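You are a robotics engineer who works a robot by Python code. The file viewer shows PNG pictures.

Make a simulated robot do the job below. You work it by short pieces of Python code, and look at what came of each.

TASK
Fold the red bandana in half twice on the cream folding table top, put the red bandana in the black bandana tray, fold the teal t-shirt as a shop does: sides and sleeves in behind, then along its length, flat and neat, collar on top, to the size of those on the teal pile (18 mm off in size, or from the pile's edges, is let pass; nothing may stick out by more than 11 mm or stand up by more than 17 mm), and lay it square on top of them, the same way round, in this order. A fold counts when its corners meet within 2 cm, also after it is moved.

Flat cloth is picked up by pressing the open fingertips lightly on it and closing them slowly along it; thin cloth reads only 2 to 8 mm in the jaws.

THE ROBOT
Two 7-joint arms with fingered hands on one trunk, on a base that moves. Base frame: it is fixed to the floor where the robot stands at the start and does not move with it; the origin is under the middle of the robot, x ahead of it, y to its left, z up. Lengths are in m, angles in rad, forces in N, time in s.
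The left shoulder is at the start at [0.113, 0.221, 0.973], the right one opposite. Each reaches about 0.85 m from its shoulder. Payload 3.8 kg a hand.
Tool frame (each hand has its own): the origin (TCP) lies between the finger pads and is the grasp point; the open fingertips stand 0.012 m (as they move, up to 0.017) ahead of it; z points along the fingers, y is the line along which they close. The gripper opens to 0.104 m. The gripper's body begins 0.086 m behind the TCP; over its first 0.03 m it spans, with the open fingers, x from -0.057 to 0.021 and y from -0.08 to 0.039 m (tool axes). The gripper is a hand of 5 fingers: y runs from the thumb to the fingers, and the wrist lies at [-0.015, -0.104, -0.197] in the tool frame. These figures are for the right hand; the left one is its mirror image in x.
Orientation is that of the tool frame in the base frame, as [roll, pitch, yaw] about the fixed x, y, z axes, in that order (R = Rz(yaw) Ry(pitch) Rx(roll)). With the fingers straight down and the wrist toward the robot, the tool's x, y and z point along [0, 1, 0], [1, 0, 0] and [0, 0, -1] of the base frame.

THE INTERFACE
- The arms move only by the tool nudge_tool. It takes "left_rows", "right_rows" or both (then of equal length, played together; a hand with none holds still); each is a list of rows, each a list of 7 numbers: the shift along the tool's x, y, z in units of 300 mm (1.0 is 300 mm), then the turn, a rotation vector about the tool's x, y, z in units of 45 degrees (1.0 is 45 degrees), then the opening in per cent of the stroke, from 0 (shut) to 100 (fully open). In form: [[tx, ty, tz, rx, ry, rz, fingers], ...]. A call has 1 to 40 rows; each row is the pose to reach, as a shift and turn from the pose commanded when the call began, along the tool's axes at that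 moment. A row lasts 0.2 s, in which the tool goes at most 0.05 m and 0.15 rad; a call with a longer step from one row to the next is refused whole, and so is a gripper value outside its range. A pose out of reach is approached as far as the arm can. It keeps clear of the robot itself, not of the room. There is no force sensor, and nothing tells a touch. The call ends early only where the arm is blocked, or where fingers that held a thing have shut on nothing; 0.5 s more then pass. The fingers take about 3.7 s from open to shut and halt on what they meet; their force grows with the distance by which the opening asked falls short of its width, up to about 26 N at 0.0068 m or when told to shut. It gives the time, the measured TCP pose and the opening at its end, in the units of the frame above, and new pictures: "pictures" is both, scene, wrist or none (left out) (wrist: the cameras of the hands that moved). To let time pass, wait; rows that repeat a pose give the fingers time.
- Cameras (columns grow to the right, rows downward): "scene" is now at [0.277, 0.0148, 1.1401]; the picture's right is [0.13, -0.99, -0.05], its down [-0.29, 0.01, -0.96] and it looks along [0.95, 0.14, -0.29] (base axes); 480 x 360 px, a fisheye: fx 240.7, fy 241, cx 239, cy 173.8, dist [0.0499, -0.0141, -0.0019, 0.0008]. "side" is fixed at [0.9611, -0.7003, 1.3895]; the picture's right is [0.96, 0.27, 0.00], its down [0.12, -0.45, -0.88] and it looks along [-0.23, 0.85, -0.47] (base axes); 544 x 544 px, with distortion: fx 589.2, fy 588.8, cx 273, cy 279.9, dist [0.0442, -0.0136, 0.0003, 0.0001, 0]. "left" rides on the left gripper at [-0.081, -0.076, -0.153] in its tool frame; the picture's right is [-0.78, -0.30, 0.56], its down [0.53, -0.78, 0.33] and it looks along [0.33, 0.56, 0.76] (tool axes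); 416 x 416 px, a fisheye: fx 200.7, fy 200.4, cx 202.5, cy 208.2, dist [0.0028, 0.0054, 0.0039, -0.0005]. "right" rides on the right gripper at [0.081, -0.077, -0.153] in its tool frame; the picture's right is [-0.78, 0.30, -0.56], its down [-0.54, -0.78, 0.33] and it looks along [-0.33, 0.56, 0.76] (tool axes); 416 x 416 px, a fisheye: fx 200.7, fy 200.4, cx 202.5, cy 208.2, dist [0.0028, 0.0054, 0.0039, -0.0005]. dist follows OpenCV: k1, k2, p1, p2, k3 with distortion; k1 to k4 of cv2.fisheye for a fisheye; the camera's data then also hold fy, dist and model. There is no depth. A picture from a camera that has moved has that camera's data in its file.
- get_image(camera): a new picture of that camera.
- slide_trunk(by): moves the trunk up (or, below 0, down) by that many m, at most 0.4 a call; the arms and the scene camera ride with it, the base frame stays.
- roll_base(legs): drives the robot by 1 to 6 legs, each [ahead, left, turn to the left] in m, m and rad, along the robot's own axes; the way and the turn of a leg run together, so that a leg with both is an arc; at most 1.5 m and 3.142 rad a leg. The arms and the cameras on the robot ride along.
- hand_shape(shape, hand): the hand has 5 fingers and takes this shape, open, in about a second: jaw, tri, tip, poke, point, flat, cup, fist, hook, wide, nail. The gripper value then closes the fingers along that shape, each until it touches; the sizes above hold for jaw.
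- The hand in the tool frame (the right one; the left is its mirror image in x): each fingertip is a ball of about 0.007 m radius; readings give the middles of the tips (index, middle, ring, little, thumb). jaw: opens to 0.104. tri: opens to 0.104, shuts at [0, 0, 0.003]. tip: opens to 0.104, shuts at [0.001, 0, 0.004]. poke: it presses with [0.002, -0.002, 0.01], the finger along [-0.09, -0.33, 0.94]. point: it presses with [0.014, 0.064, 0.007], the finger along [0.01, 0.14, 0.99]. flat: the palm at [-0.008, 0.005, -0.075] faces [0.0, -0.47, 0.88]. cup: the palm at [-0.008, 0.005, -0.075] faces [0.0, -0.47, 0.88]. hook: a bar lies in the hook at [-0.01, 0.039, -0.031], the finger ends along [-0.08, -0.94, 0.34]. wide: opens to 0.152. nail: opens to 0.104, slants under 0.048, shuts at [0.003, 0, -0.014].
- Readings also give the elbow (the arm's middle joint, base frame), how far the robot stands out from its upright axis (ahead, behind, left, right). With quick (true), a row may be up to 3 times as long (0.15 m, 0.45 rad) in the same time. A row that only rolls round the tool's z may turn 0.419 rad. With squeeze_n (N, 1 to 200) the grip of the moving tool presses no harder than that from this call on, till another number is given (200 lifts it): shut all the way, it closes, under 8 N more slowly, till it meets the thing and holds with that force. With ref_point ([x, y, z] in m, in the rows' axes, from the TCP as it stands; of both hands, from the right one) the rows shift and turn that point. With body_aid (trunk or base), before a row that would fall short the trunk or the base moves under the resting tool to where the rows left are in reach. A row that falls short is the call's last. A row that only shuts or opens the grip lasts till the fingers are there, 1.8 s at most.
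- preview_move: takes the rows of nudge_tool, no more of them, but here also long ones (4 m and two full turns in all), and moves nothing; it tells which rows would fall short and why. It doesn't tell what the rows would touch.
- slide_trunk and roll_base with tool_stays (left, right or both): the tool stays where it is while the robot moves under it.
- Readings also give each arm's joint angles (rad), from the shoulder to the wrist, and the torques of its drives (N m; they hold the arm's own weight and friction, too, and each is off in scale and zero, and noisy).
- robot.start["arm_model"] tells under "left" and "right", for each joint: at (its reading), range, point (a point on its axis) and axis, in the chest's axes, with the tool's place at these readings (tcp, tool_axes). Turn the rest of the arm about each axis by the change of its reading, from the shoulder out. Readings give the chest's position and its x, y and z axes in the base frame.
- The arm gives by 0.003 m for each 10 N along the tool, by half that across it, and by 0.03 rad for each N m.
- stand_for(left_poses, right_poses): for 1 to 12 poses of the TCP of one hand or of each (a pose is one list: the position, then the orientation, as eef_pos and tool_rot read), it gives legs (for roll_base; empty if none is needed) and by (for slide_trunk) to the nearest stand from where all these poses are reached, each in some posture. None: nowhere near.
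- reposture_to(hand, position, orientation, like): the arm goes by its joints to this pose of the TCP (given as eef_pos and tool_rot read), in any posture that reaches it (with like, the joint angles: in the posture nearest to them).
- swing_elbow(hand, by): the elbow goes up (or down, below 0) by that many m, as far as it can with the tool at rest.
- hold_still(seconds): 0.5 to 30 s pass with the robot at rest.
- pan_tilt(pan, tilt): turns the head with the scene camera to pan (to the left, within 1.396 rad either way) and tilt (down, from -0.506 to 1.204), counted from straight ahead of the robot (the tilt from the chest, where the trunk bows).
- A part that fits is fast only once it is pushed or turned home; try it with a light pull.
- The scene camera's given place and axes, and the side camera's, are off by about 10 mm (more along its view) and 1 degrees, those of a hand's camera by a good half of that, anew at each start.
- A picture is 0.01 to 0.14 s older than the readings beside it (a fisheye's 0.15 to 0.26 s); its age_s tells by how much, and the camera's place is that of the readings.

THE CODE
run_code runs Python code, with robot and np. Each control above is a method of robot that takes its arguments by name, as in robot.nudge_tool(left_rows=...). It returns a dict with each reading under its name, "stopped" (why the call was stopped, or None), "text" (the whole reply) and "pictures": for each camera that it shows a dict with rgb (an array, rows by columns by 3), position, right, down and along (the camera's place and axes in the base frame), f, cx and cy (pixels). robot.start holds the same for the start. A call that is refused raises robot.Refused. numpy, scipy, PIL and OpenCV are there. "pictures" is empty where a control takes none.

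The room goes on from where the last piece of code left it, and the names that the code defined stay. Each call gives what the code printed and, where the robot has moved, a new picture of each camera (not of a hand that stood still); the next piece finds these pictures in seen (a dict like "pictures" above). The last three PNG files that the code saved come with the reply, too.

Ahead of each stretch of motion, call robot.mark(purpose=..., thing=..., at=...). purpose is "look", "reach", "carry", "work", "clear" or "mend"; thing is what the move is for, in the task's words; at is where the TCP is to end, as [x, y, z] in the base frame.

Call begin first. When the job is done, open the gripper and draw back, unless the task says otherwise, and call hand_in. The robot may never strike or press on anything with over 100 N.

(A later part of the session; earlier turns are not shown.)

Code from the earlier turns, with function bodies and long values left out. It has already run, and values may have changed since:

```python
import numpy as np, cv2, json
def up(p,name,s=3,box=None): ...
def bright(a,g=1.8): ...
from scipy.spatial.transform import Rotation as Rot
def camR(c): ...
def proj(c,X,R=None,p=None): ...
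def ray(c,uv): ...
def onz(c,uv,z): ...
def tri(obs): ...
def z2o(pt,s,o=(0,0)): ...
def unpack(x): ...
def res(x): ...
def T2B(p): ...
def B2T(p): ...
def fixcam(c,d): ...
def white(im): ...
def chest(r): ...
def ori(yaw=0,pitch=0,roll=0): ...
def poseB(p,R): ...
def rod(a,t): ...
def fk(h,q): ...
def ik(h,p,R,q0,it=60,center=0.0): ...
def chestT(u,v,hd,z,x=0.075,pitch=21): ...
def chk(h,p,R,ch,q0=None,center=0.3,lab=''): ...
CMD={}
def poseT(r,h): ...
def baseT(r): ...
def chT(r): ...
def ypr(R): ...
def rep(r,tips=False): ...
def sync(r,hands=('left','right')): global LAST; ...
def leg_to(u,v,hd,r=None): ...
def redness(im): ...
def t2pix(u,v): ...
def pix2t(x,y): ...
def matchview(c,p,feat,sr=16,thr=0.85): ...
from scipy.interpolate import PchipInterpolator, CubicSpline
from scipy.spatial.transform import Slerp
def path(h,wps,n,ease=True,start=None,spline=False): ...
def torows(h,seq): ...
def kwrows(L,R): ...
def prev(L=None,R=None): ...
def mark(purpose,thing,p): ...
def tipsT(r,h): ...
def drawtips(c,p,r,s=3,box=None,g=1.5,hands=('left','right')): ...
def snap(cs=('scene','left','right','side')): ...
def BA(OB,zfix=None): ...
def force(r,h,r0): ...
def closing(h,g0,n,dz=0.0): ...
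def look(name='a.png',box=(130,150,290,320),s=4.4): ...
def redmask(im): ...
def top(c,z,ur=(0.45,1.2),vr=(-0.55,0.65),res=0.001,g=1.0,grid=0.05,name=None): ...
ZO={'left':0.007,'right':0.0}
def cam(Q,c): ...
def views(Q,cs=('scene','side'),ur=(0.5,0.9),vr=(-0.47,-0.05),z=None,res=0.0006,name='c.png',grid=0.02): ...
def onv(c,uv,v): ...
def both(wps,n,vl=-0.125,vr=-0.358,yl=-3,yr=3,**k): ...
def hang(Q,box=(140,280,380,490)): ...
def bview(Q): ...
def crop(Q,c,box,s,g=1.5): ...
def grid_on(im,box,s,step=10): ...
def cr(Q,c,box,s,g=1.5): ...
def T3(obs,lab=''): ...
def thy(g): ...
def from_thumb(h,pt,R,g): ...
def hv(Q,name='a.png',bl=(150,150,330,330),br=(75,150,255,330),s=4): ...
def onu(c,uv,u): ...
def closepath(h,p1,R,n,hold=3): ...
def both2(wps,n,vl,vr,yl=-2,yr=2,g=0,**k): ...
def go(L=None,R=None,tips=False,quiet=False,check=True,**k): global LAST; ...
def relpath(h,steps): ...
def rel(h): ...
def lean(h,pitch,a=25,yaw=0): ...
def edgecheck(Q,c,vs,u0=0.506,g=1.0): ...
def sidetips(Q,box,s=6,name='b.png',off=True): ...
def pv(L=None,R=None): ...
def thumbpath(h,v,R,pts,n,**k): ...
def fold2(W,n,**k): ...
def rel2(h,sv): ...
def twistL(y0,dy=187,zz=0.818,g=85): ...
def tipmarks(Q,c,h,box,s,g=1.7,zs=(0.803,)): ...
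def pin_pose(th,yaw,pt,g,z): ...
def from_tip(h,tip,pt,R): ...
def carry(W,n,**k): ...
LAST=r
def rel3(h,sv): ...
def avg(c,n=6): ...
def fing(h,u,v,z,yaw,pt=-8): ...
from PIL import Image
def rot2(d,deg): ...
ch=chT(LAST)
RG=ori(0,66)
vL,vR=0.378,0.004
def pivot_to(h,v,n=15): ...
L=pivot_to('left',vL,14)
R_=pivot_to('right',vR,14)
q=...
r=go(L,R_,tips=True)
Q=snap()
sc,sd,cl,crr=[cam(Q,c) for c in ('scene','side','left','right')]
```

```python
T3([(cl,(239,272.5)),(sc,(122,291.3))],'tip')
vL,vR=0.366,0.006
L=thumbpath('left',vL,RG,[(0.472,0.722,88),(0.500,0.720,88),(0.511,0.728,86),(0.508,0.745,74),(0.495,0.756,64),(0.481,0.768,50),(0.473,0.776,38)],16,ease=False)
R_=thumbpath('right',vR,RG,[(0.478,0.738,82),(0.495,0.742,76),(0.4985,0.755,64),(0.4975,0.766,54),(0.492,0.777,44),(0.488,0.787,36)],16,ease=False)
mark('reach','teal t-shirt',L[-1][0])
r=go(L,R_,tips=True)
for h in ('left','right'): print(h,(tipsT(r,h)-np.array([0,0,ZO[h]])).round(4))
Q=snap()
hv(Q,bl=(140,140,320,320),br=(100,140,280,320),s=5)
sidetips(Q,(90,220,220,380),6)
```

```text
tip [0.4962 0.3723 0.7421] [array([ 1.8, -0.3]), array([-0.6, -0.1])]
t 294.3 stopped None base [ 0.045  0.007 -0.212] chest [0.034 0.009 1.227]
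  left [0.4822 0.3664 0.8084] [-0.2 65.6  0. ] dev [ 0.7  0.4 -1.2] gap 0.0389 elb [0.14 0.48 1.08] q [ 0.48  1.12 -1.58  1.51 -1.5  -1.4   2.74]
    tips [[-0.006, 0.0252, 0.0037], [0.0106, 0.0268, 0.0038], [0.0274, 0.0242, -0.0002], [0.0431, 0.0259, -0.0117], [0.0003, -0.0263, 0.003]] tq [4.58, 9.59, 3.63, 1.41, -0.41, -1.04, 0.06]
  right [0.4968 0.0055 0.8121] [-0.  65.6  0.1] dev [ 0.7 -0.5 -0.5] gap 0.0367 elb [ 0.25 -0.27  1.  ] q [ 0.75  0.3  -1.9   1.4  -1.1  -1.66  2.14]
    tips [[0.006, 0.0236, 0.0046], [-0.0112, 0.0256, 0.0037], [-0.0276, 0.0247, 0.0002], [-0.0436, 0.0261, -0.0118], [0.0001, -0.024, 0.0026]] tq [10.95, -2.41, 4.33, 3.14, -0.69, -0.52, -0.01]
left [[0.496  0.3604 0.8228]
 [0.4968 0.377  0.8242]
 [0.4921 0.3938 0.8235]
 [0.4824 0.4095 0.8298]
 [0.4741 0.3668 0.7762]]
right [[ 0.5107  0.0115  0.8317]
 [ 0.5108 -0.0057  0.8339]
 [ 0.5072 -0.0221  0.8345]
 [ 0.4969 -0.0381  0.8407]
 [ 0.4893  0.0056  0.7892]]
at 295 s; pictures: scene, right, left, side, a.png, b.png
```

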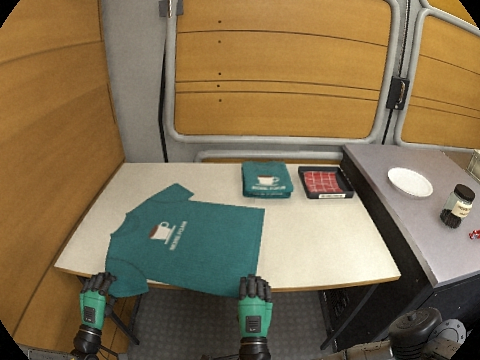

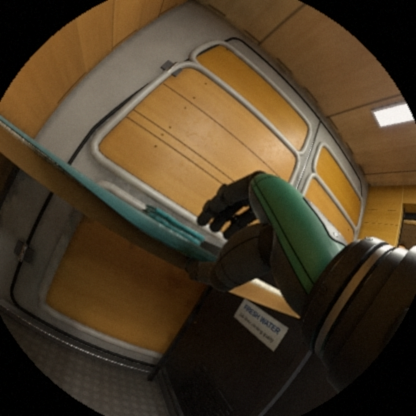

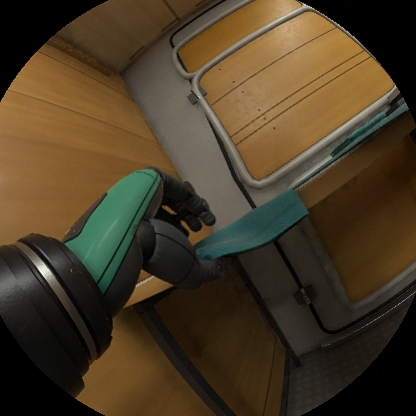

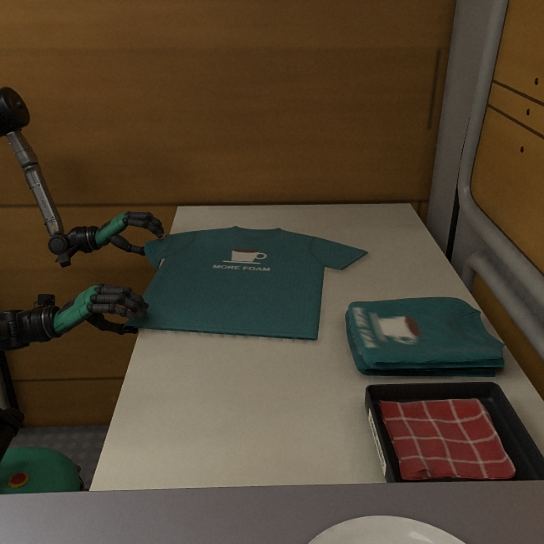

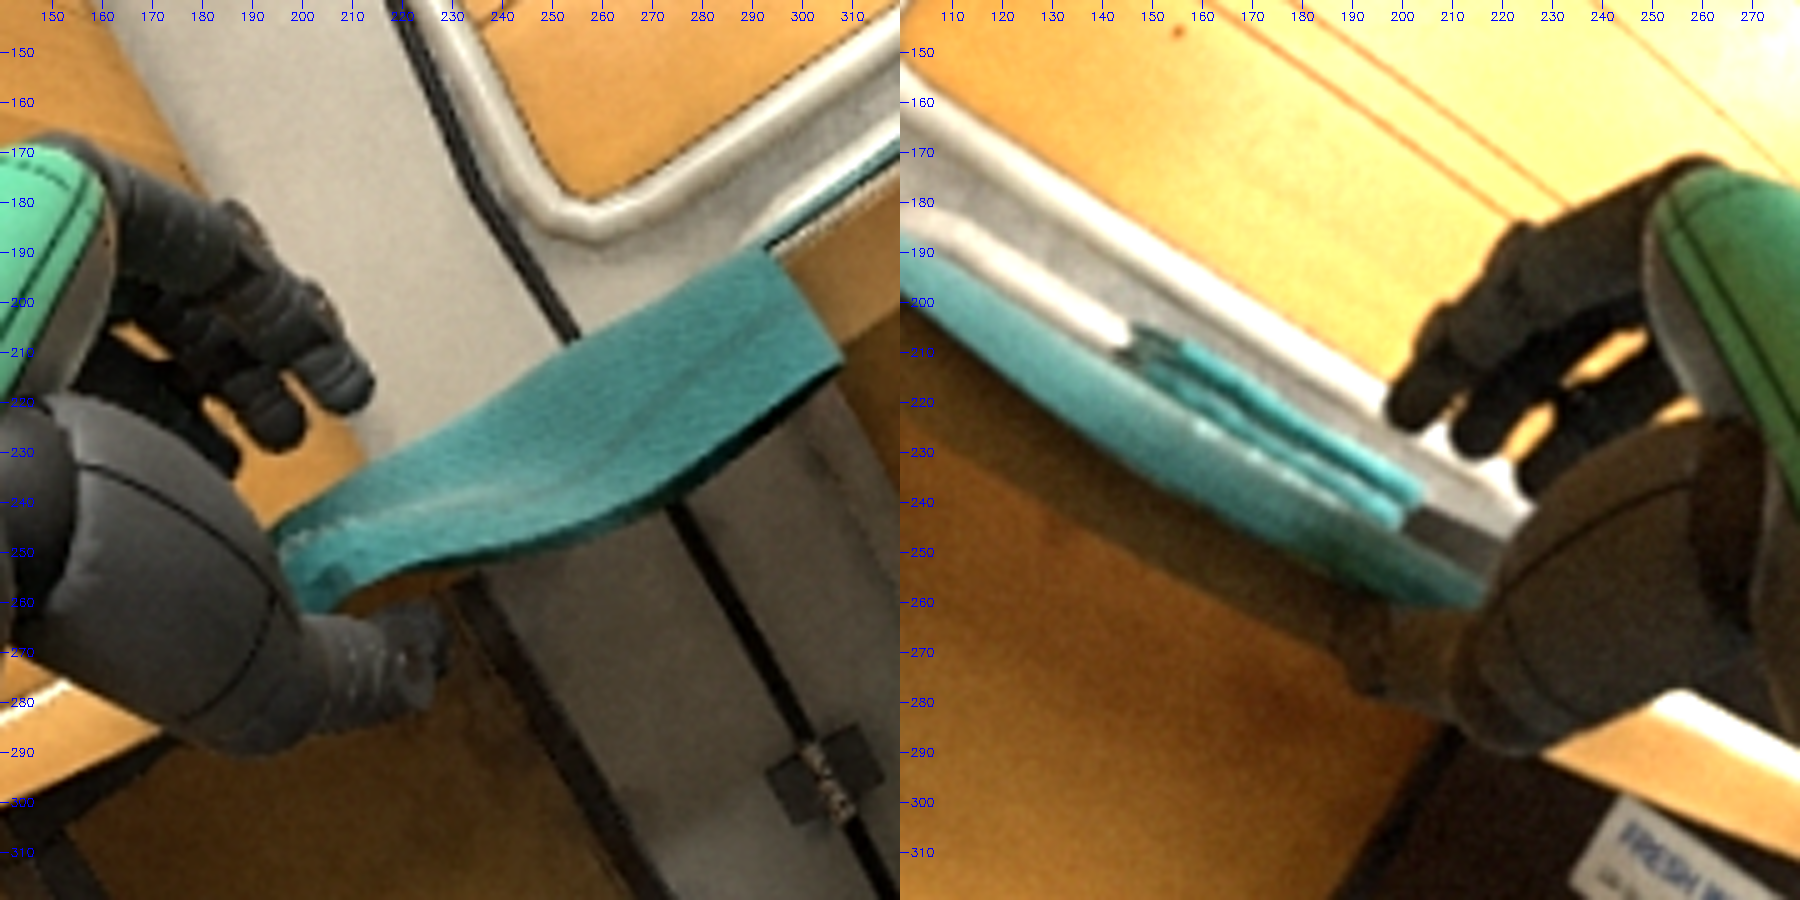

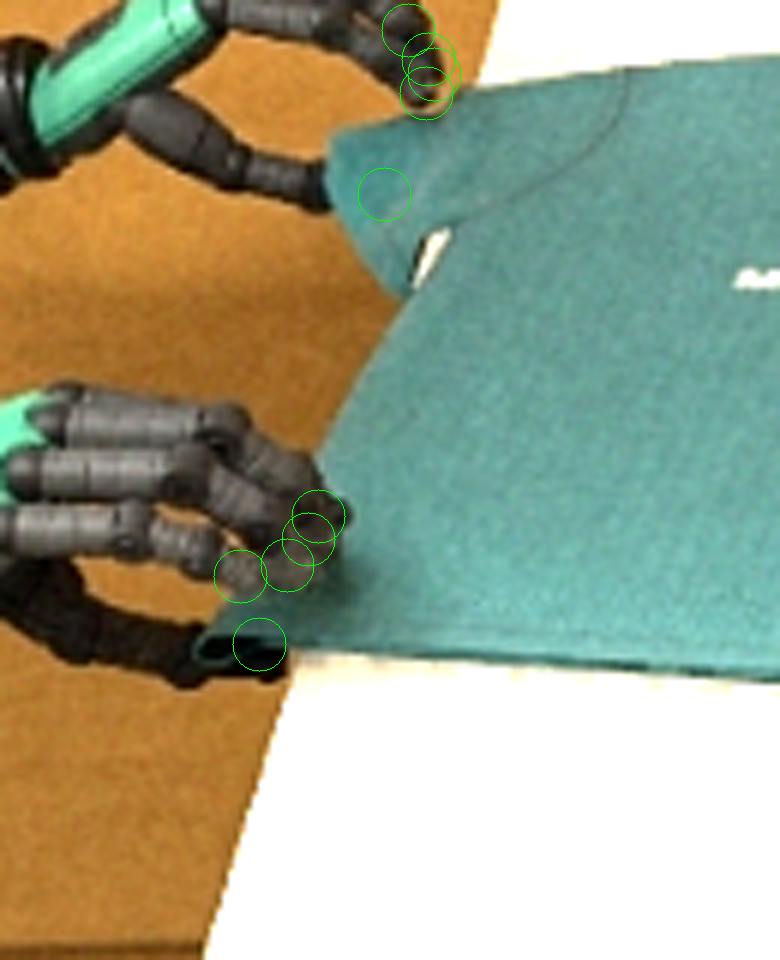

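```python
L=closepath('left',from_thumb('left',(0.471,vL,0.790),RG,0),RG,8)
R_=closepath('right',from_thumb('right',(0.488,vR,0.795),RG,0),RG,8)
r=go(L,R_,tips=True,squeeze_n=18)
for h in ('left','right'): print(h,(tipsT(r,h)-np.array([0,0,ZO[h]])).round(4))
Q=snap()
hv(Q,bl=(140,140,320,320),br=(100,140,280,320),s=5)
sidetips(Q,(90,220,220,380),6)
views(Q,('scene','side'),ur=(0.40,1.05),vr=(-0.15,0.55),z=0.802,res=0.001,grid=0.05)
```

```text
t 296.9 stopped None base [ 0.045  0.007 -0.212] chest [0.034 0.009 1.227]
  left [0.4727 0.3663 0.8044] [-0.2 65.7  0. ] dev [ 1.1  0.3 -1.1] gap 0.0 elb [0.13 0.48 1.08] q [ 0.46  1.12 -1.59  1.51 -1.5  -1.43  2.74]
    tips [[-0.0088, 0.003, 0.0039], [0.0118, 0.001, 0.005], [0.0277, 0.0005, 0.0006], [0.0427, 0.0015, -0.0117], [-0.0013, -0.0083, 0.0041]] tq [4.41, 9.8, 3.22, 1.53, -0.42, -0.99, -0.01]
  right [0.4891 0.0058 0.8031] [-0.1 65.6  0.3] dev [ 0.5 -0.2 -0.4] gap 0.0 elb [ 0.24 -0.27  0.99] q [ 0.73  0.29 -1.91  1.37 -1.12 -1.67  2.15]
    tips [[0.0073, 0.0024, 0.0037], [-0.0109, 0.0001, 0.0036], [-0.0262, 0.0004, 0.0002], [-0.0431, 0.0023, -0.0129], [0.0002, -0.0098, 0.0037]] tq [10.72, -2.07, 4.07, 3.28, -0.59, -0.47, -0.05]
left [[0.4774 0.3575 0.7985]
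 [0.4777 0.3781 0.7963]
 [0.4735 0.394  0.7976]
 [0.4628 0.4091 0.8036]
 [0.473  0.365  0.7881]]
right [[ 0.4934  0.0131  0.8038]
 [ 0.4924 -0.0051  0.8017]
 [ 0.4895 -0.0204  0.8033]
 [ 0.4784 -0.0374  0.8104]
 [ 0.4884  0.006   0.7926]]
at 297 s; pictures: scene, right, left, side, a.png, b.png, c.png
```

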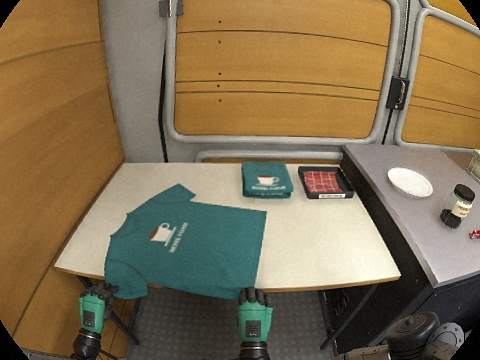

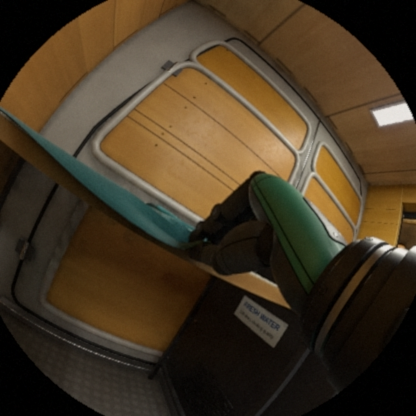

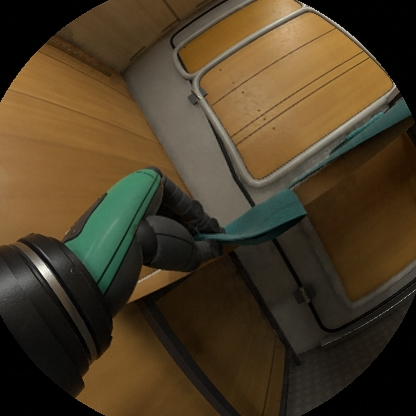

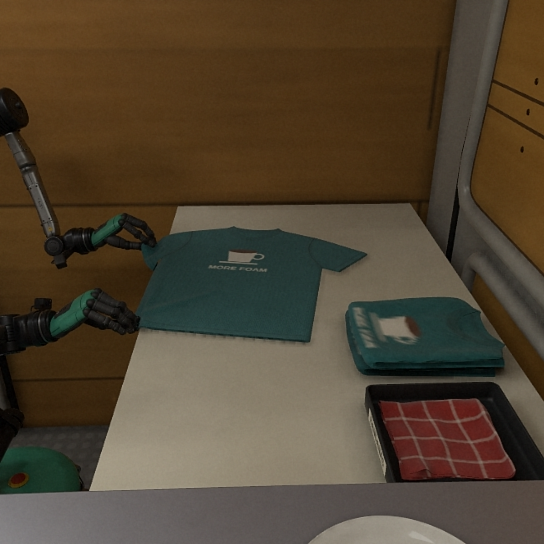

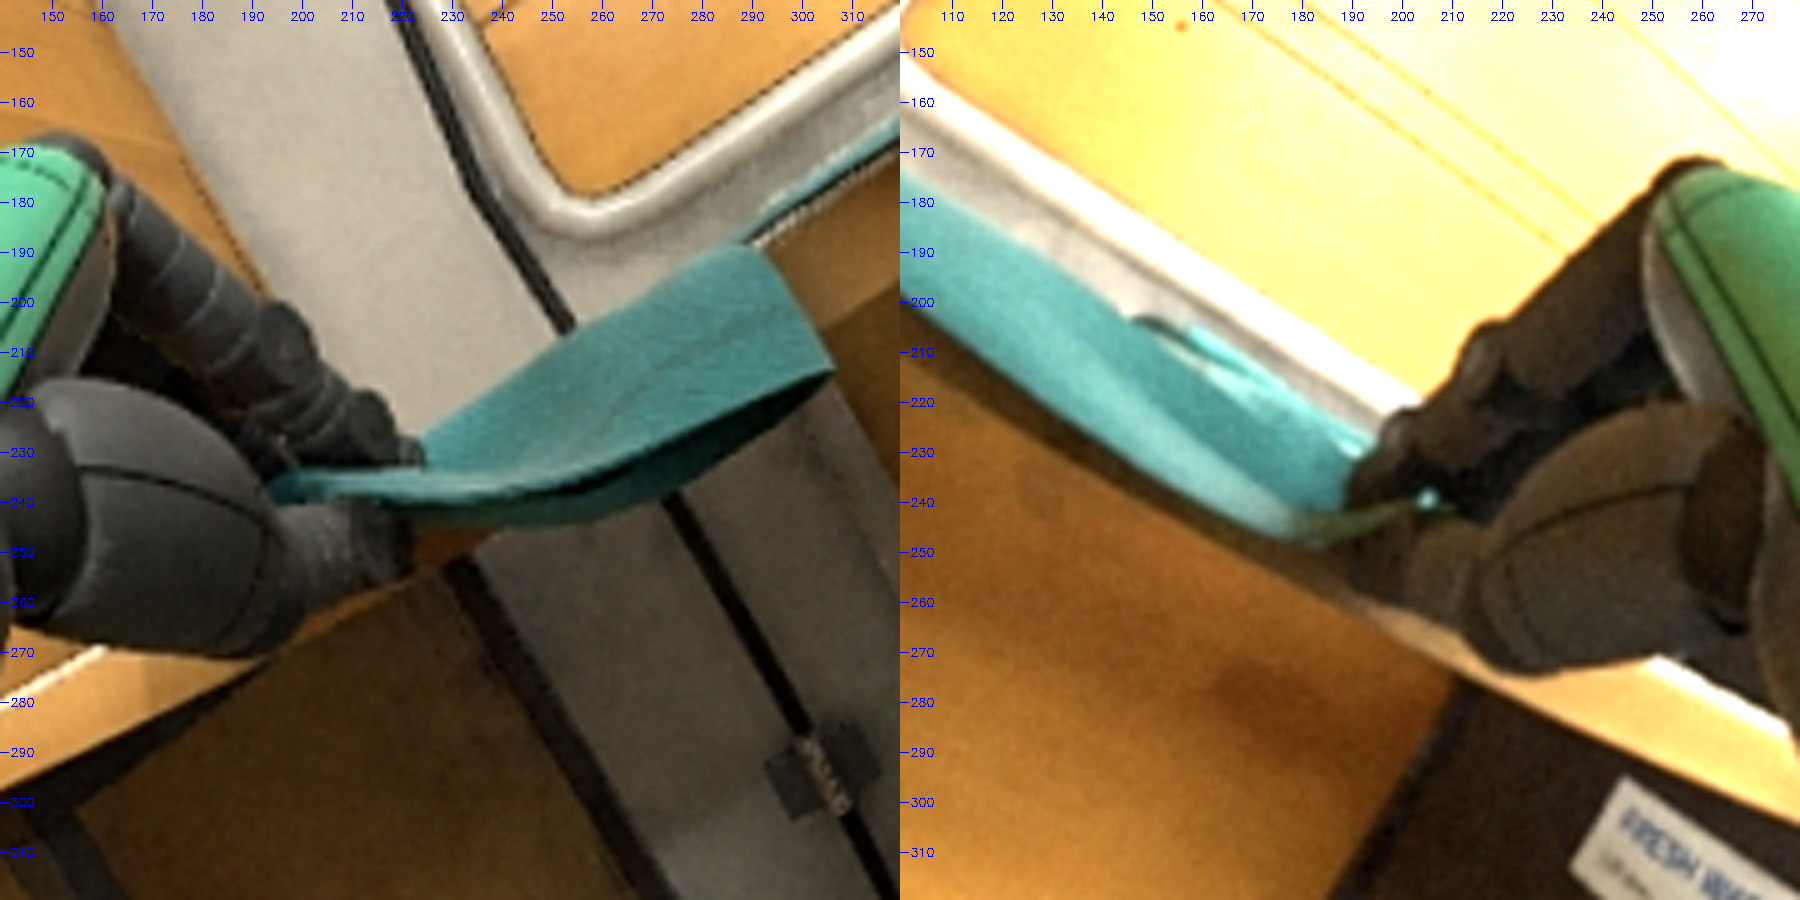

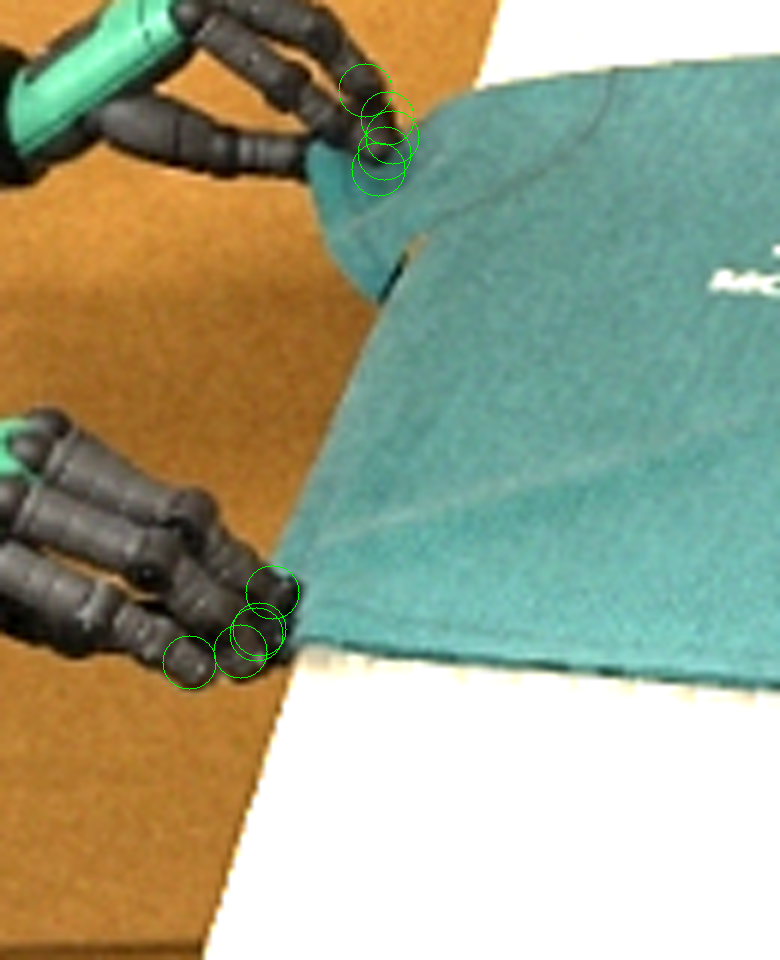

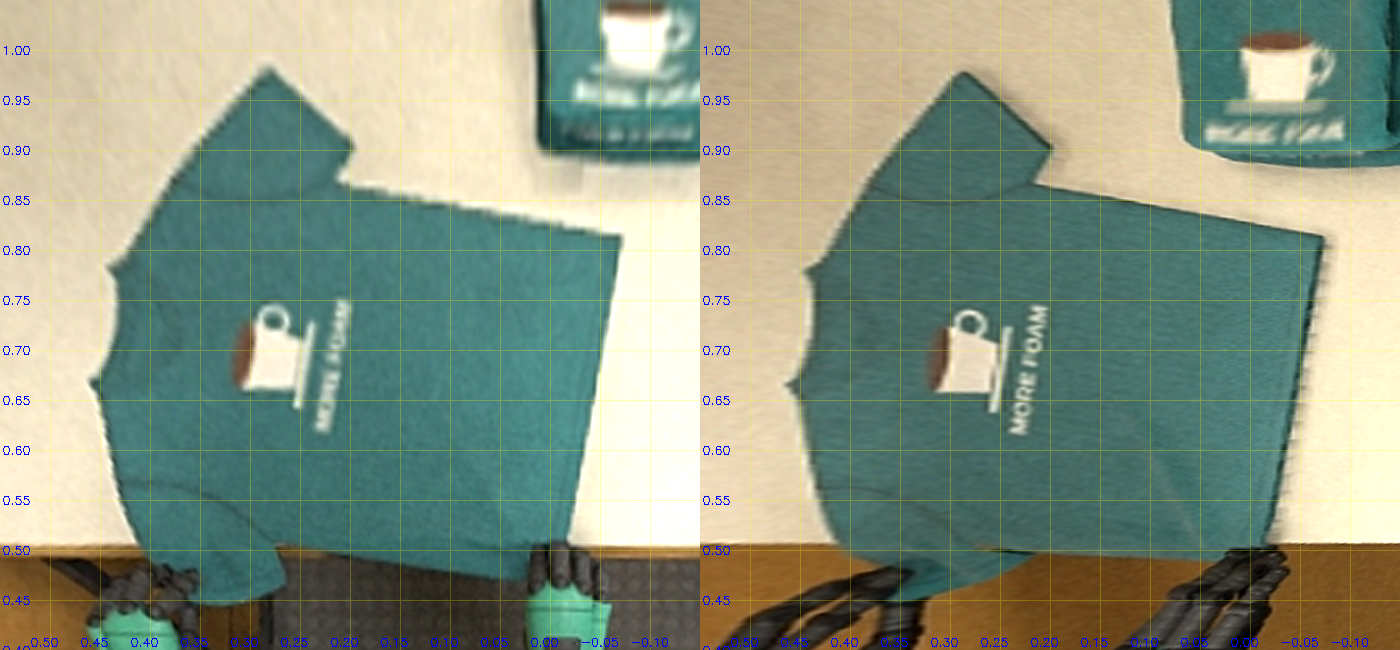

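```python
Image.fromarray(np.hstack([cr(Q,'left',(20,0,260,160),4,2.0),cr(Q,'right',(40,0,280,160),4,2.0)])).save('a.png')
cl=cam(Q,'left')
for uv in [(122,70),(90,55),(62,38)]: print(uv,onv(cl,uv,0.625).round(3))
for pt in (25,35,45,55):
  for (vl,uu) in ((0.345,0.46),(0.30,0.46)):
    R=ori(0,pt)
    L=path('left',[((uu,vl,1.345),R,0)],12); R_=path('right',[((uu,vl-0.350,1.257),R,0)],12)
    t=robot.preview_move(**kwrows(L,R_))['text']; print(pt,vl,t[:330].replace('\n',' | '))
```

```text
(122, 70) [1.229 0.625 2.255]
(90, 55) [0.863 0.625 2.124]
(62, 38) [0.638 0.625 2.147]
25 0.345 left hand would fall short: row 6, 7, 8, 9, 10, 11, 12 (row 6: joint 4 at its end (1 is at the shoulder); short by 0.014 m and 0.017 rad; another posture of the arm reaches the last pose; with body_aid the robot looks for a place from which the rows are in reach) | left fingertips at the last pose, as now bent (base frame): [[0.34
25 0.3 left hand would fall short: row 6, 7, 8, 9, 10, 11, 12 (row 6: joint 4 at its end (1 is at the shoulder); short by 0.033 m and 0.035 rad; another posture of the arm reaches the last pose; with body_aid the robot looks for a place from which the rows are in reach) | left fingertips at the last pose, as now bent (base frame): [[0.36
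35 0.345 left hand would fall short: row 6, 7, 8, 9, 10, 11, 12 (row 6: joint 4 at its end (1 is at the shoulder); short by 0.004 m and 0.0 rad; another posture of the arm reaches the last pose; with body_aid the robot looks for a place from which the rows are in reach) | left fingertips at the last pose, as now bent (base frame): [[0.348,
35 0.3 left hand would fall short: row 6, 7, 8, 9, 10, 11, 12 (row 6: joint 4 at its end (1 is at the shoulder); short by 0.023 m and 0.017 rad; another posture of the arm reaches the last pose; with body_aid the robot looks for a place from which the rows are in reach) | right hand would fall short: row 9, 10 (row 9: joint 4 at its end 
45 0.345 left hand would fall short: row 7, 8, 9, 10, 11, 12 (row 7: joint 4 at its end (1 is at the shoulder); short by 0.048 m and 0.035 rad; another posture of the arm reaches the last pose; with body_aid the robot looks for a place from which the rows are in reach) | left fingertips at the last pose, as now bent (base frame): [[0.348, 
45 0.3 left hand would fall short: row 6, 7, 8, 9, 10, 11, 12 (row 6: joint 4 at its end (1 is at the shoulder); short by 0.011 m and 0.017 rad; another posture of the arm reaches the last pose; with body_aid the robot looks for a place from which the rows are in reach) | right hand would fall short: row 9, 10, 11, 12 (row 9: joint 4 at 
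55 0.345 left hand would fall short: row 7, 8, 9, 10, 11, 12 (row 7: joint 4 at its end (1 is at the shoulder); short by 0.034 m and 0.017 rad; another posture of the arm reaches the last pose; with body_aid the robot looks for a place from which the rows are in reach) | left fingertips at the last pose, as now bent (base frame): [[0.349, 
55 0.3 left hand would fall short: row 7, 8, 9, 10, 11, 12 (row 7: joint 4 at its end (1 is at the shoulder); short by 0.055 m and 0.035 rad; the last pose is in reach with the trunk moved by -0.05 m; with body_aid the robot looks for a place from which the rows are in reach) | right hand would fall short: row 9, 10, 11, 12 (row 9: joint
at 297 s; pictures: scene, side, a.png
```

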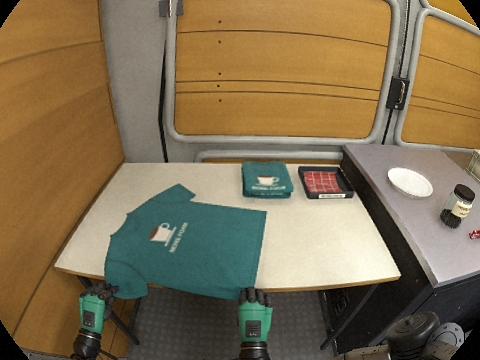

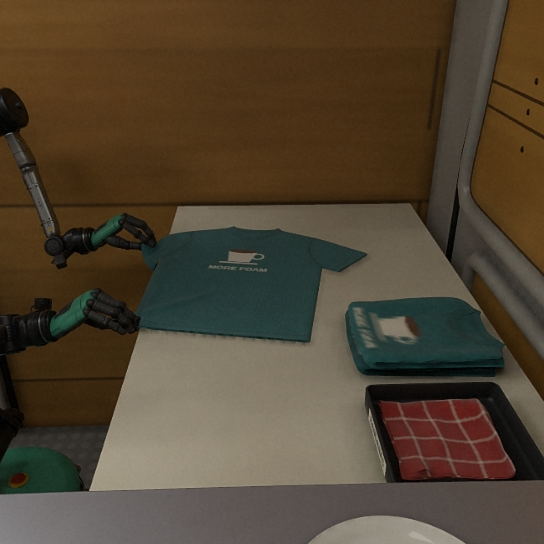

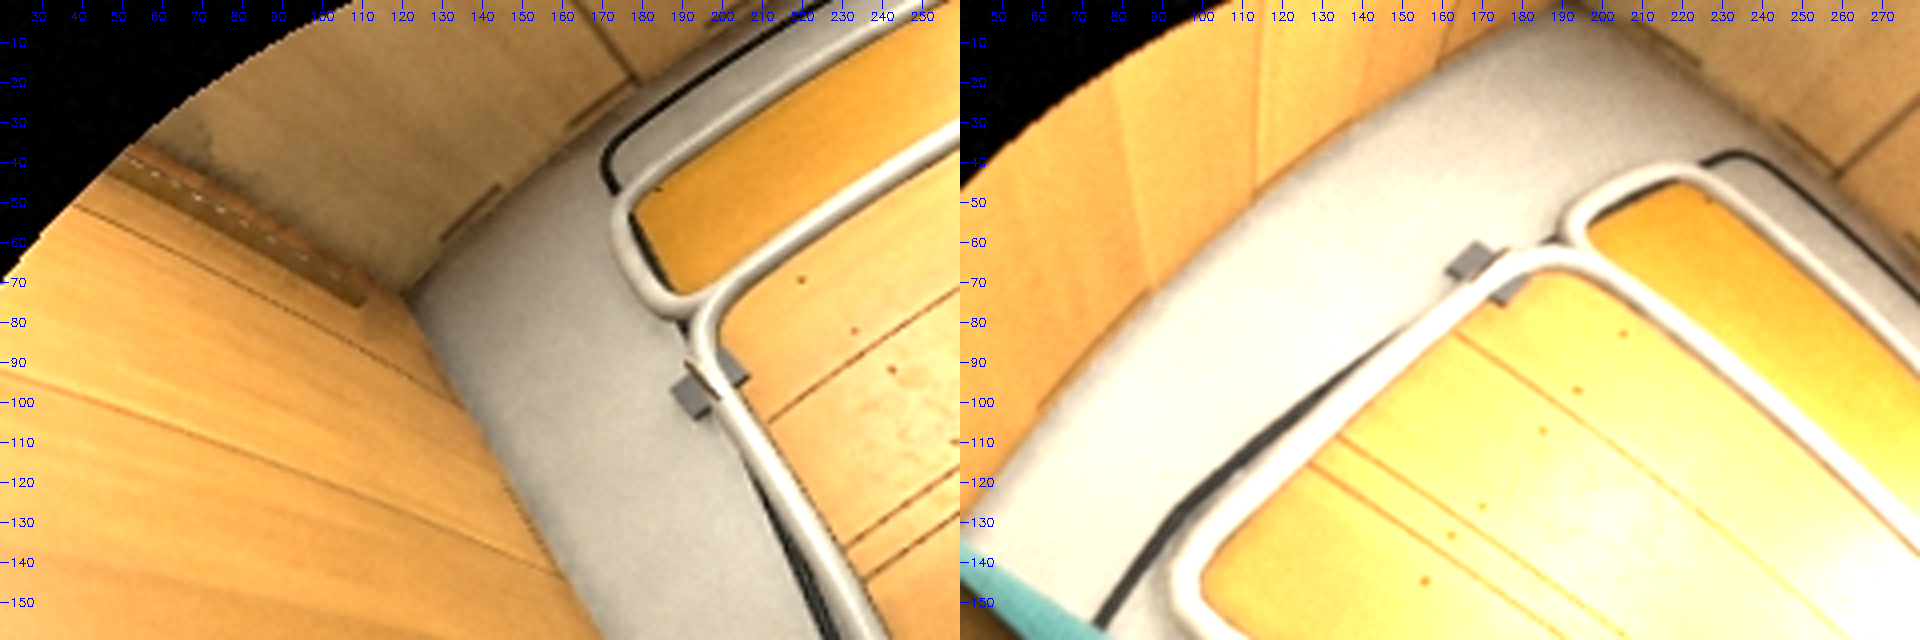

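```python
def hangpair(wps):
    # wps: (uL,vL,zL,pitchL,pitchR,du,dv,dz) right = left + d
    Lw=[((w[0],w[1],w[2]),ori(0,w[3]),0) for w in wps]; Rw=[((w[0]+w[5],w[1]+w[6],w[2]+w[7]),ori(0,w[4]),0) for w in wps]
    return Lw,Rw
def pairpath(Lw,Rw,n,ease=True,st=None):
    W=[(CMD['left'],CMD['right'])] if st is None else [st]
    W+=list(zip(Lw,Rw))
    d=[max(max(np.linalg.norm(np.array(b[k][0])-np.array(a[k][0])),0.3*Rot.from_matrix(a[k][1].T@b[k][1]).magnitude()) for k in (0,1)) for a,b in zip(W,W[1:])]
    s=np.r_[0,np.cumsum(d)]/sum(d); t=np.arange(1,n+1)/n
    if ease: t=0.45*t+0.55*(3*t*t-2*t**3)
    t=np.clip(t,0,1); s[-1]=1; out=[]
    for k in (0,1):
        P=PchipInterpolator(s,[np.array(w[k][0],float) for w in W])(t); Rr=Slerp(s,Rot.from_matrix([w[k][1] for w in W]))(t).as_matrix(); G=np.interp(t,s,[w[k][2] for w in W])
        out.append([[P[i],Rr[i],float(G[i])] for i in range(n)])
    return out
wps=[(0.478,0.364,0.90,58,60,0.010,-0.356,-0.035),(0.52,0.355,1.03,40,45,0.0,-0.350,-0.075),(0.545,0.345,1.16,27,30,0,-0.348,-0.088),(0.525,0.34,1.29,22,22,0,-0.348,-0.088),(0.46,0.34,1.355,22,18,0,-0.348,-0.088)]
L,R_=pairpath(*hangpair(wps),28)
print(robot.preview_move(**kwrows(L,R_))['text'])
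ch=chT(LAST)
q=LAST['left_joint angles']
for i in range(2,28,3): q=chk('left',L[i][0],L[i][1],ch,q)
q=chk('left',L[-1][0],L[-1][1],ch,q)
q=LAST['right_joint angles']
for i in range(2,28,3): q=chk('right',R_[i][0],R_[i][1],ch,q)
q=chk('right',R_[-1][0],R_[-1][1],ch,q)
```

```text
every row is in reach
left fingertips at the last pose, as now bent (base frame): [[0.349, 0.453, 1.351], [0.341, 0.473, 1.349], [0.335, 0.487, 1.353], [0.328, 0.501, 1.366], [0.337, 0.458, 1.347]]
right fingertips at the last pose, as now bent (base frame): [[0.446, 0.134, 1.264], [0.449, 0.116, 1.263], [0.452, 0.101, 1.267], [0.455, 0.085, 1.28], [0.437, 0.125, 1.26]]
 l [0.47 0.37 0.84] err 0.000 q [ 0.37  1.27 -1.43  1.74 -1.48 -1.31  2.66] marg 0.34 j7 elb [0.11 0.5  1.12]
 l [0.48 0.36 0.9 ] err 0.000 q [ 0.37  1.47 -1.33  1.99 -1.35 -1.17  2.57] marg 0.44 j7 elb [0.1  0.52 1.17]
 l [0.5  0.36 0.97] err 0.000 q [ 0.5   1.69 -1.24  2.23 -1.02 -0.91  2.41] marg 0.28 j4 elb [0.08 0.52 1.23]
 l [0.52 0.35 1.04] err 0.000 q [ 0.66  1.81 -1.03  2.35 -0.36 -0.63  2.  ] marg 0.17 j4 elb [0.06 0.52 1.27]
 l [0.54 0.35 1.12] err 0.000 q [ 0.58  1.85 -0.59  2.31  0.53 -0.58  1.36] marg 0.20 j4 elb [0.06 0.52 1.29]
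 l [0.54 0.34 1.2 ] err 0.000 q [ 0.5   1.79 -0.18  2.21  1.13 -0.81  0.88] marg 0.30 j4 elb [0.08 0.52 1.29]
 l [0.53 0.34 1.27] err 0.000 q [ 0.27  1.81  0.28  2.1   1.4  -1.    0.71] marg 0.41 j4 elb [0.09 0.51 1.31]
 l [0.51 0.34 1.32] err 0.000 q [ 0.28  1.85  0.42  2.04  1.55 -1.12  0.64] marg 0.47 j4 elb [0.08 0.51 1.32]
 l [0.47 0.34 1.35] err 0.000 q [ 0.41  1.81  0.44  2.06  1.61 -1.26  0.61] marg 0.45 j4 elb [0.07 0.51 1.31]
 l [0.46 0.34 1.36] err 0.000 q [ 0.45  1.8   0.44  2.06  1.63 -1.29  0.61] marg 0.45 j4 elb [0.07 0.51 1.31]
 r [0.49 0.01 0.83] err 0.000 q [ 0.46  0.38 -1.51  1.52 -1.38 -1.42  1.98] marg 0.59 j6 elb [ 0.18 -0.29  0.97]
 r [0.49 0.01 0.87] err 0.000 q [ 0.35  0.42 -1.32  1.72 -1.38 -1.29  1.8 ] marg 0.72 j6 elb [ 0.16 -0.31  0.96]
 r [0.5  0.01 0.91] err 0.000 q [ 0.3   0.43 -1.17  1.93 -1.16 -1.19  1.52] marg 0.59 j4 elb [ 0.15 -0.31  0.96]
 r [0.52 0.   0.96] err 0.000 q [ 0.35  0.38 -1.02  2.08 -0.82 -1.22  1.18] marg 0.44 j4 elb [ 0.16 -0.3   0.96]
 r [ 0.54 -0.    1.03] err 0.000 q [ 0.5   0.28 -0.87  2.16 -0.46 -1.42  0.88] marg 0.35 j4 elb [ 0.21 -0.27  0.97]
 r [ 0.54 -0.    1.11] err 0.000 q [ 0.73  0.18 -0.77  2.16 -0.2  -1.7   0.74] marg 0.31 j6 elb [ 0.27 -0.24  1.01]
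 r [ 0.53 -0.01  1.18] err 0.000 q [ 1.1   0.24 -0.79  2.13  0.16 -1.93  0.86] marg 0.08 j6 elb [ 0.33 -0.26  1.09]
 r [ 0.51 -0.01  1.23] err 0.000 q [ 1.93  0.56 -1.35  2.1   0.96 -1.69  1.43] marg 0.31 j6 elb [ 0.32 -0.34  1.31]
 r [ 0.47 -0.01  1.26] err 0.000 q [ 2.31  0.59 -1.56  2.12  1.28 -1.56  1.53] marg 0.40 j4 elb [ 0.28 -0.35  1.39]
 r [ 0.46 -0.01  1.27] err 0.000 q [ 2.37  0.59 -1.59  2.12  1.34 -1.55  1.54] marg 0.39 j4 elb [ 0.27 -0.35  1.4 ]
at 297 s; pictures: scene, side
```

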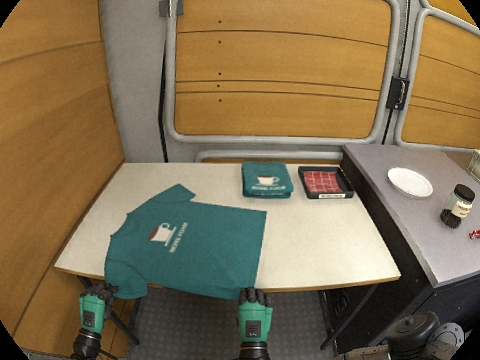

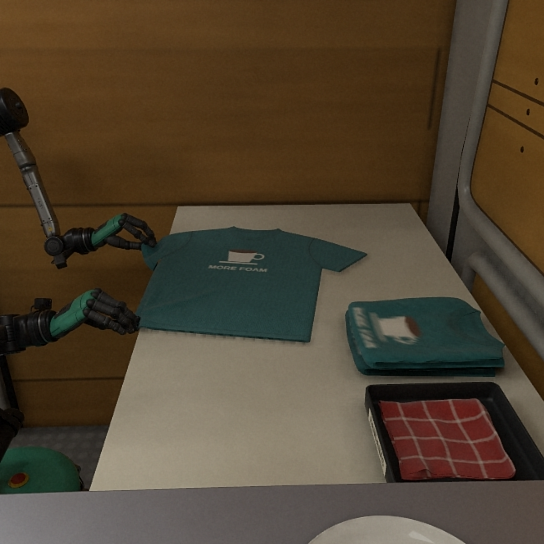

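```python
wps=[(0.478,0.364,0.90,58,60,0.010,-0.356,-0.035),(0.52,0.355,1.03,40,48,0.0,-0.350,-0.075),(0.545,0.348,1.16,27,40,0,-0.348,-0.088),(0.525,0.345,1.29,22,38,0,-0.348,-0.088),(0.46,0.345,1.355,22,38,0,-0.348,-0.088)]
L,R_=pairpath(*hangpair(wps),30)
print(robot.preview_move(**kwrows(L,R_))['text'][:200])
q=LAST['right_joint angles']
for i in range(2,30,3): q=chk('right',R_[i][0],R_[i][1],ch,q)
mark('work','teal t-shirt',L[-1][0])
LIFT=(L,R_)
r=go(L[:14],R_[:14],tips=True)
Q=snap()
```

```text
every row is in reach
left fingertips at the last pose, as now bent (base frame): [[0.348, 0.458, 1.351], [0.339, 0.477, 1.349], [0.334, 0.491, 1.353], [0.326, 0.506, 1.366], [0.336, 0.463, 1.347]]
ri
 r [0.49 0.01 0.83] err 0.000 q [ 0.46  0.38 -1.51  1.51 -1.39 -1.42  1.99] marg 0.59 j6 elb [ 0.18 -0.29  0.96]
 r [0.49 0.01 0.86] err 0.000 q [ 0.34  0.41 -1.33  1.69 -1.4  -1.29  1.82] marg 0.72 j6 elb [ 0.16 -0.3   0.96]
 r [0.5  0.01 0.9 ] err 0.000 q [ 0.29  0.43 -1.19  1.88 -1.25 -1.19  1.6 ] marg 0.63 j4 elb [ 0.14 -0.31  0.96]
 r [0.52 0.01 0.95] err 0.000 q [ 0.31  0.4  -1.06  2.02 -0.99 -1.17  1.32] marg 0.49 j4 elb [ 0.15 -0.3   0.96]
 r [0.54 0.   1.01] err 0.000 q [ 0.4   0.34 -0.95  2.13 -0.72 -1.25  1.06] marg 0.38 j4 elb [ 0.18 -0.29  0.96]
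 r [ 0.54 -0.    1.08] err 0.000 q [ 0.55  0.25 -0.86  2.19 -0.49 -1.43  0.84] marg 0.32 j4 elb [ 0.22 -0.26  0.98]
 r [ 0.54 -0.    1.15] err 0.000 q [ 0.7   0.16 -0.79  2.24 -0.37 -1.62  0.71] marg 0.27 j4 elb [ 0.26 -0.24  1.  ]
 r [ 0.52 -0.    1.21] err 0.000 q [ 0.85  0.06 -0.73  2.25 -0.3  -1.79  0.61] marg 0.22 j6 elb [ 0.29 -0.21  1.03]
 r [ 0.49 -0.    1.24] err 0.000 q [ 0.88 -0.09 -0.69  2.29 -0.39 -1.92  0.45] marg 0.09 j6 elb [ 0.3  -0.17  1.04]
 r [ 0.46 -0.    1.27] err 0.000 q [ 0.86 -0.26 -0.67  2.34 -0.55 -1.99  0.29] marg 0.02 j6 elb [ 0.29 -0.12  1.05]
t 300.3 stopped None base [ 0.045  0.007 -0.212] chest [0.034 0.009 1.228]
  left [0.5314 0.3529 1.0658] [-0.1 36.3  0.2] dev [ 2.1  0.1 -0.4] gap 0.0 elb [0.06 0.52 1.27] q [ 0.81  1.8  -1.03  2.34 -0.02 -0.58  1.7 ]
    tips [[-0.0088, 0.003, 0.0039], [0.0124, -0.0002, 0.0053], [0.0277, 0.0005, 0.0006], [0.0427, 0.0015, -0.0117], [0.0002, -0.008, 0.0037]] tq [4.45, 8.37, 6.74, 0.29, -0.55, -0.25, 0.01]
  right [0.5302 0.0028 0.9849] [-0.1 45.6  0.2] dev [ 1.4 -0.9 -0.1] gap 0.0 elb [ 0.29 -0.34  1.08] q [ 1.04  0.55 -1.6   2.1  -0.48 -1.56  1.6 ]
    tips [[0.0067, 0.003, 0.004], [-0.0109, 0.0001, 0.0036], [-0.0262, 0.0004, 0.0002], [-0.0431, 0.0023, -0.0129], [0.0008, -0.0089, 0.0034]] tq [12.92, 0.2, 7.07, 3.81, -0.9, 0.15, -0.01]
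at 301 s; pictures: scene, right, left, side
```

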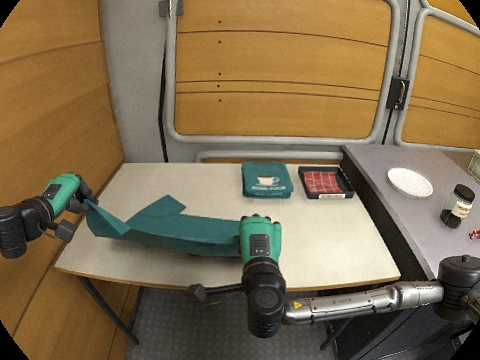

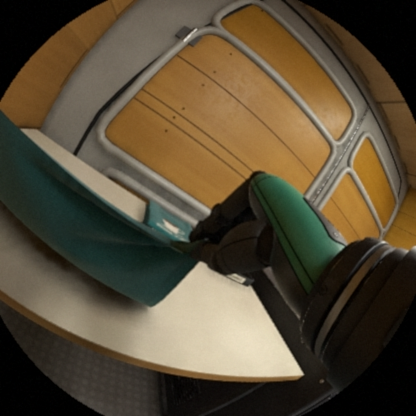

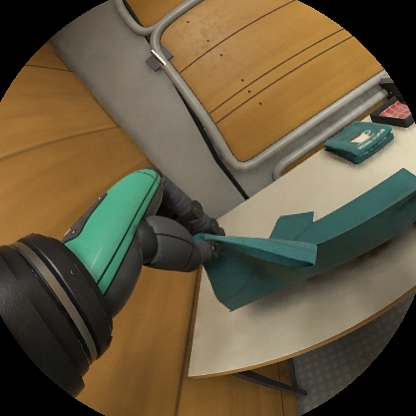

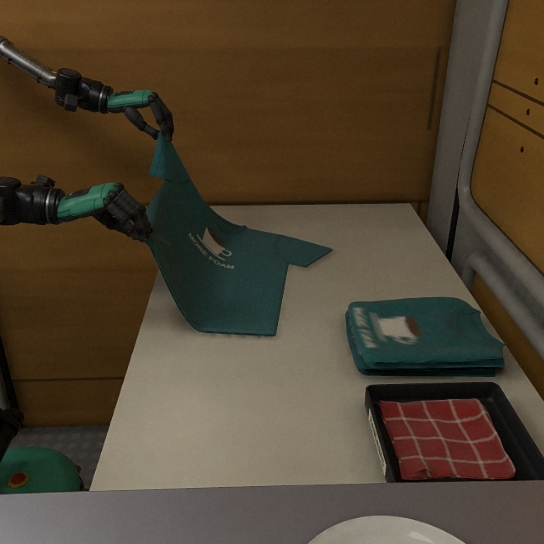

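```python
L,R_=LIFT
r=go(L[14:]+[L[-1]]*2,R_[14:]+[R_[-1]]*2,tips=True)
Q=snap()
Image.fromarray(np.hstack([cr(Q,'side',(60,0,330,400),2.4,2.0),cr(Q,'scene',(0,0,400,360),2.667,1.3)[:960]])).save('a.png')
```

```text
t 304.7 stopped None base [ 0.045  0.007 -0.212] chest [0.034 0.009 1.227]
  left [0.4624 0.3461 1.3535] [-0.3 21.9 -0. ] dev [ 2.4  1.1 -1.5] gap 0.0 elb [0.18 0.5  1.22] q [ 1.33  1.23 -0.22  2.05  1.29 -1.75  0.53]
    tips [[-0.0088, 0.003, 0.0039], [0.0124, -0.0002, 0.0053], [0.0277, 0.0005, 0.0006], [0.0427, 0.0015, -0.0117], [0.0002, -0.008, 0.0037]] tq [6.44, 3.03, 4.08, -0.83, -0.53, 0.83, -0.02]
  right [ 0.4625 -0.0033  1.2668] [ 0.1 37.8 -0.1] dev [ 2.5 -0.3 -0.2] gap 0.0 elb [ 0.35 -0.32  1.25] q [ 1.67  0.44 -1.1   2.33  0.51 -2.01  1.33]
    tips [[0.0067, 0.003, 0.004], [-0.0109, 0.0001, 0.0036], [-0.0262, 0.0004, 0.0002], [-0.0431, 0.0023, -0.0129], [0.0008, -0.0089, 0.0034]] tq [12.81, 0.93, 7.42, -1.28, -0.77, 0.62, -0.08]
at 305 s; pictures: scene, right, left, side, a.png
```

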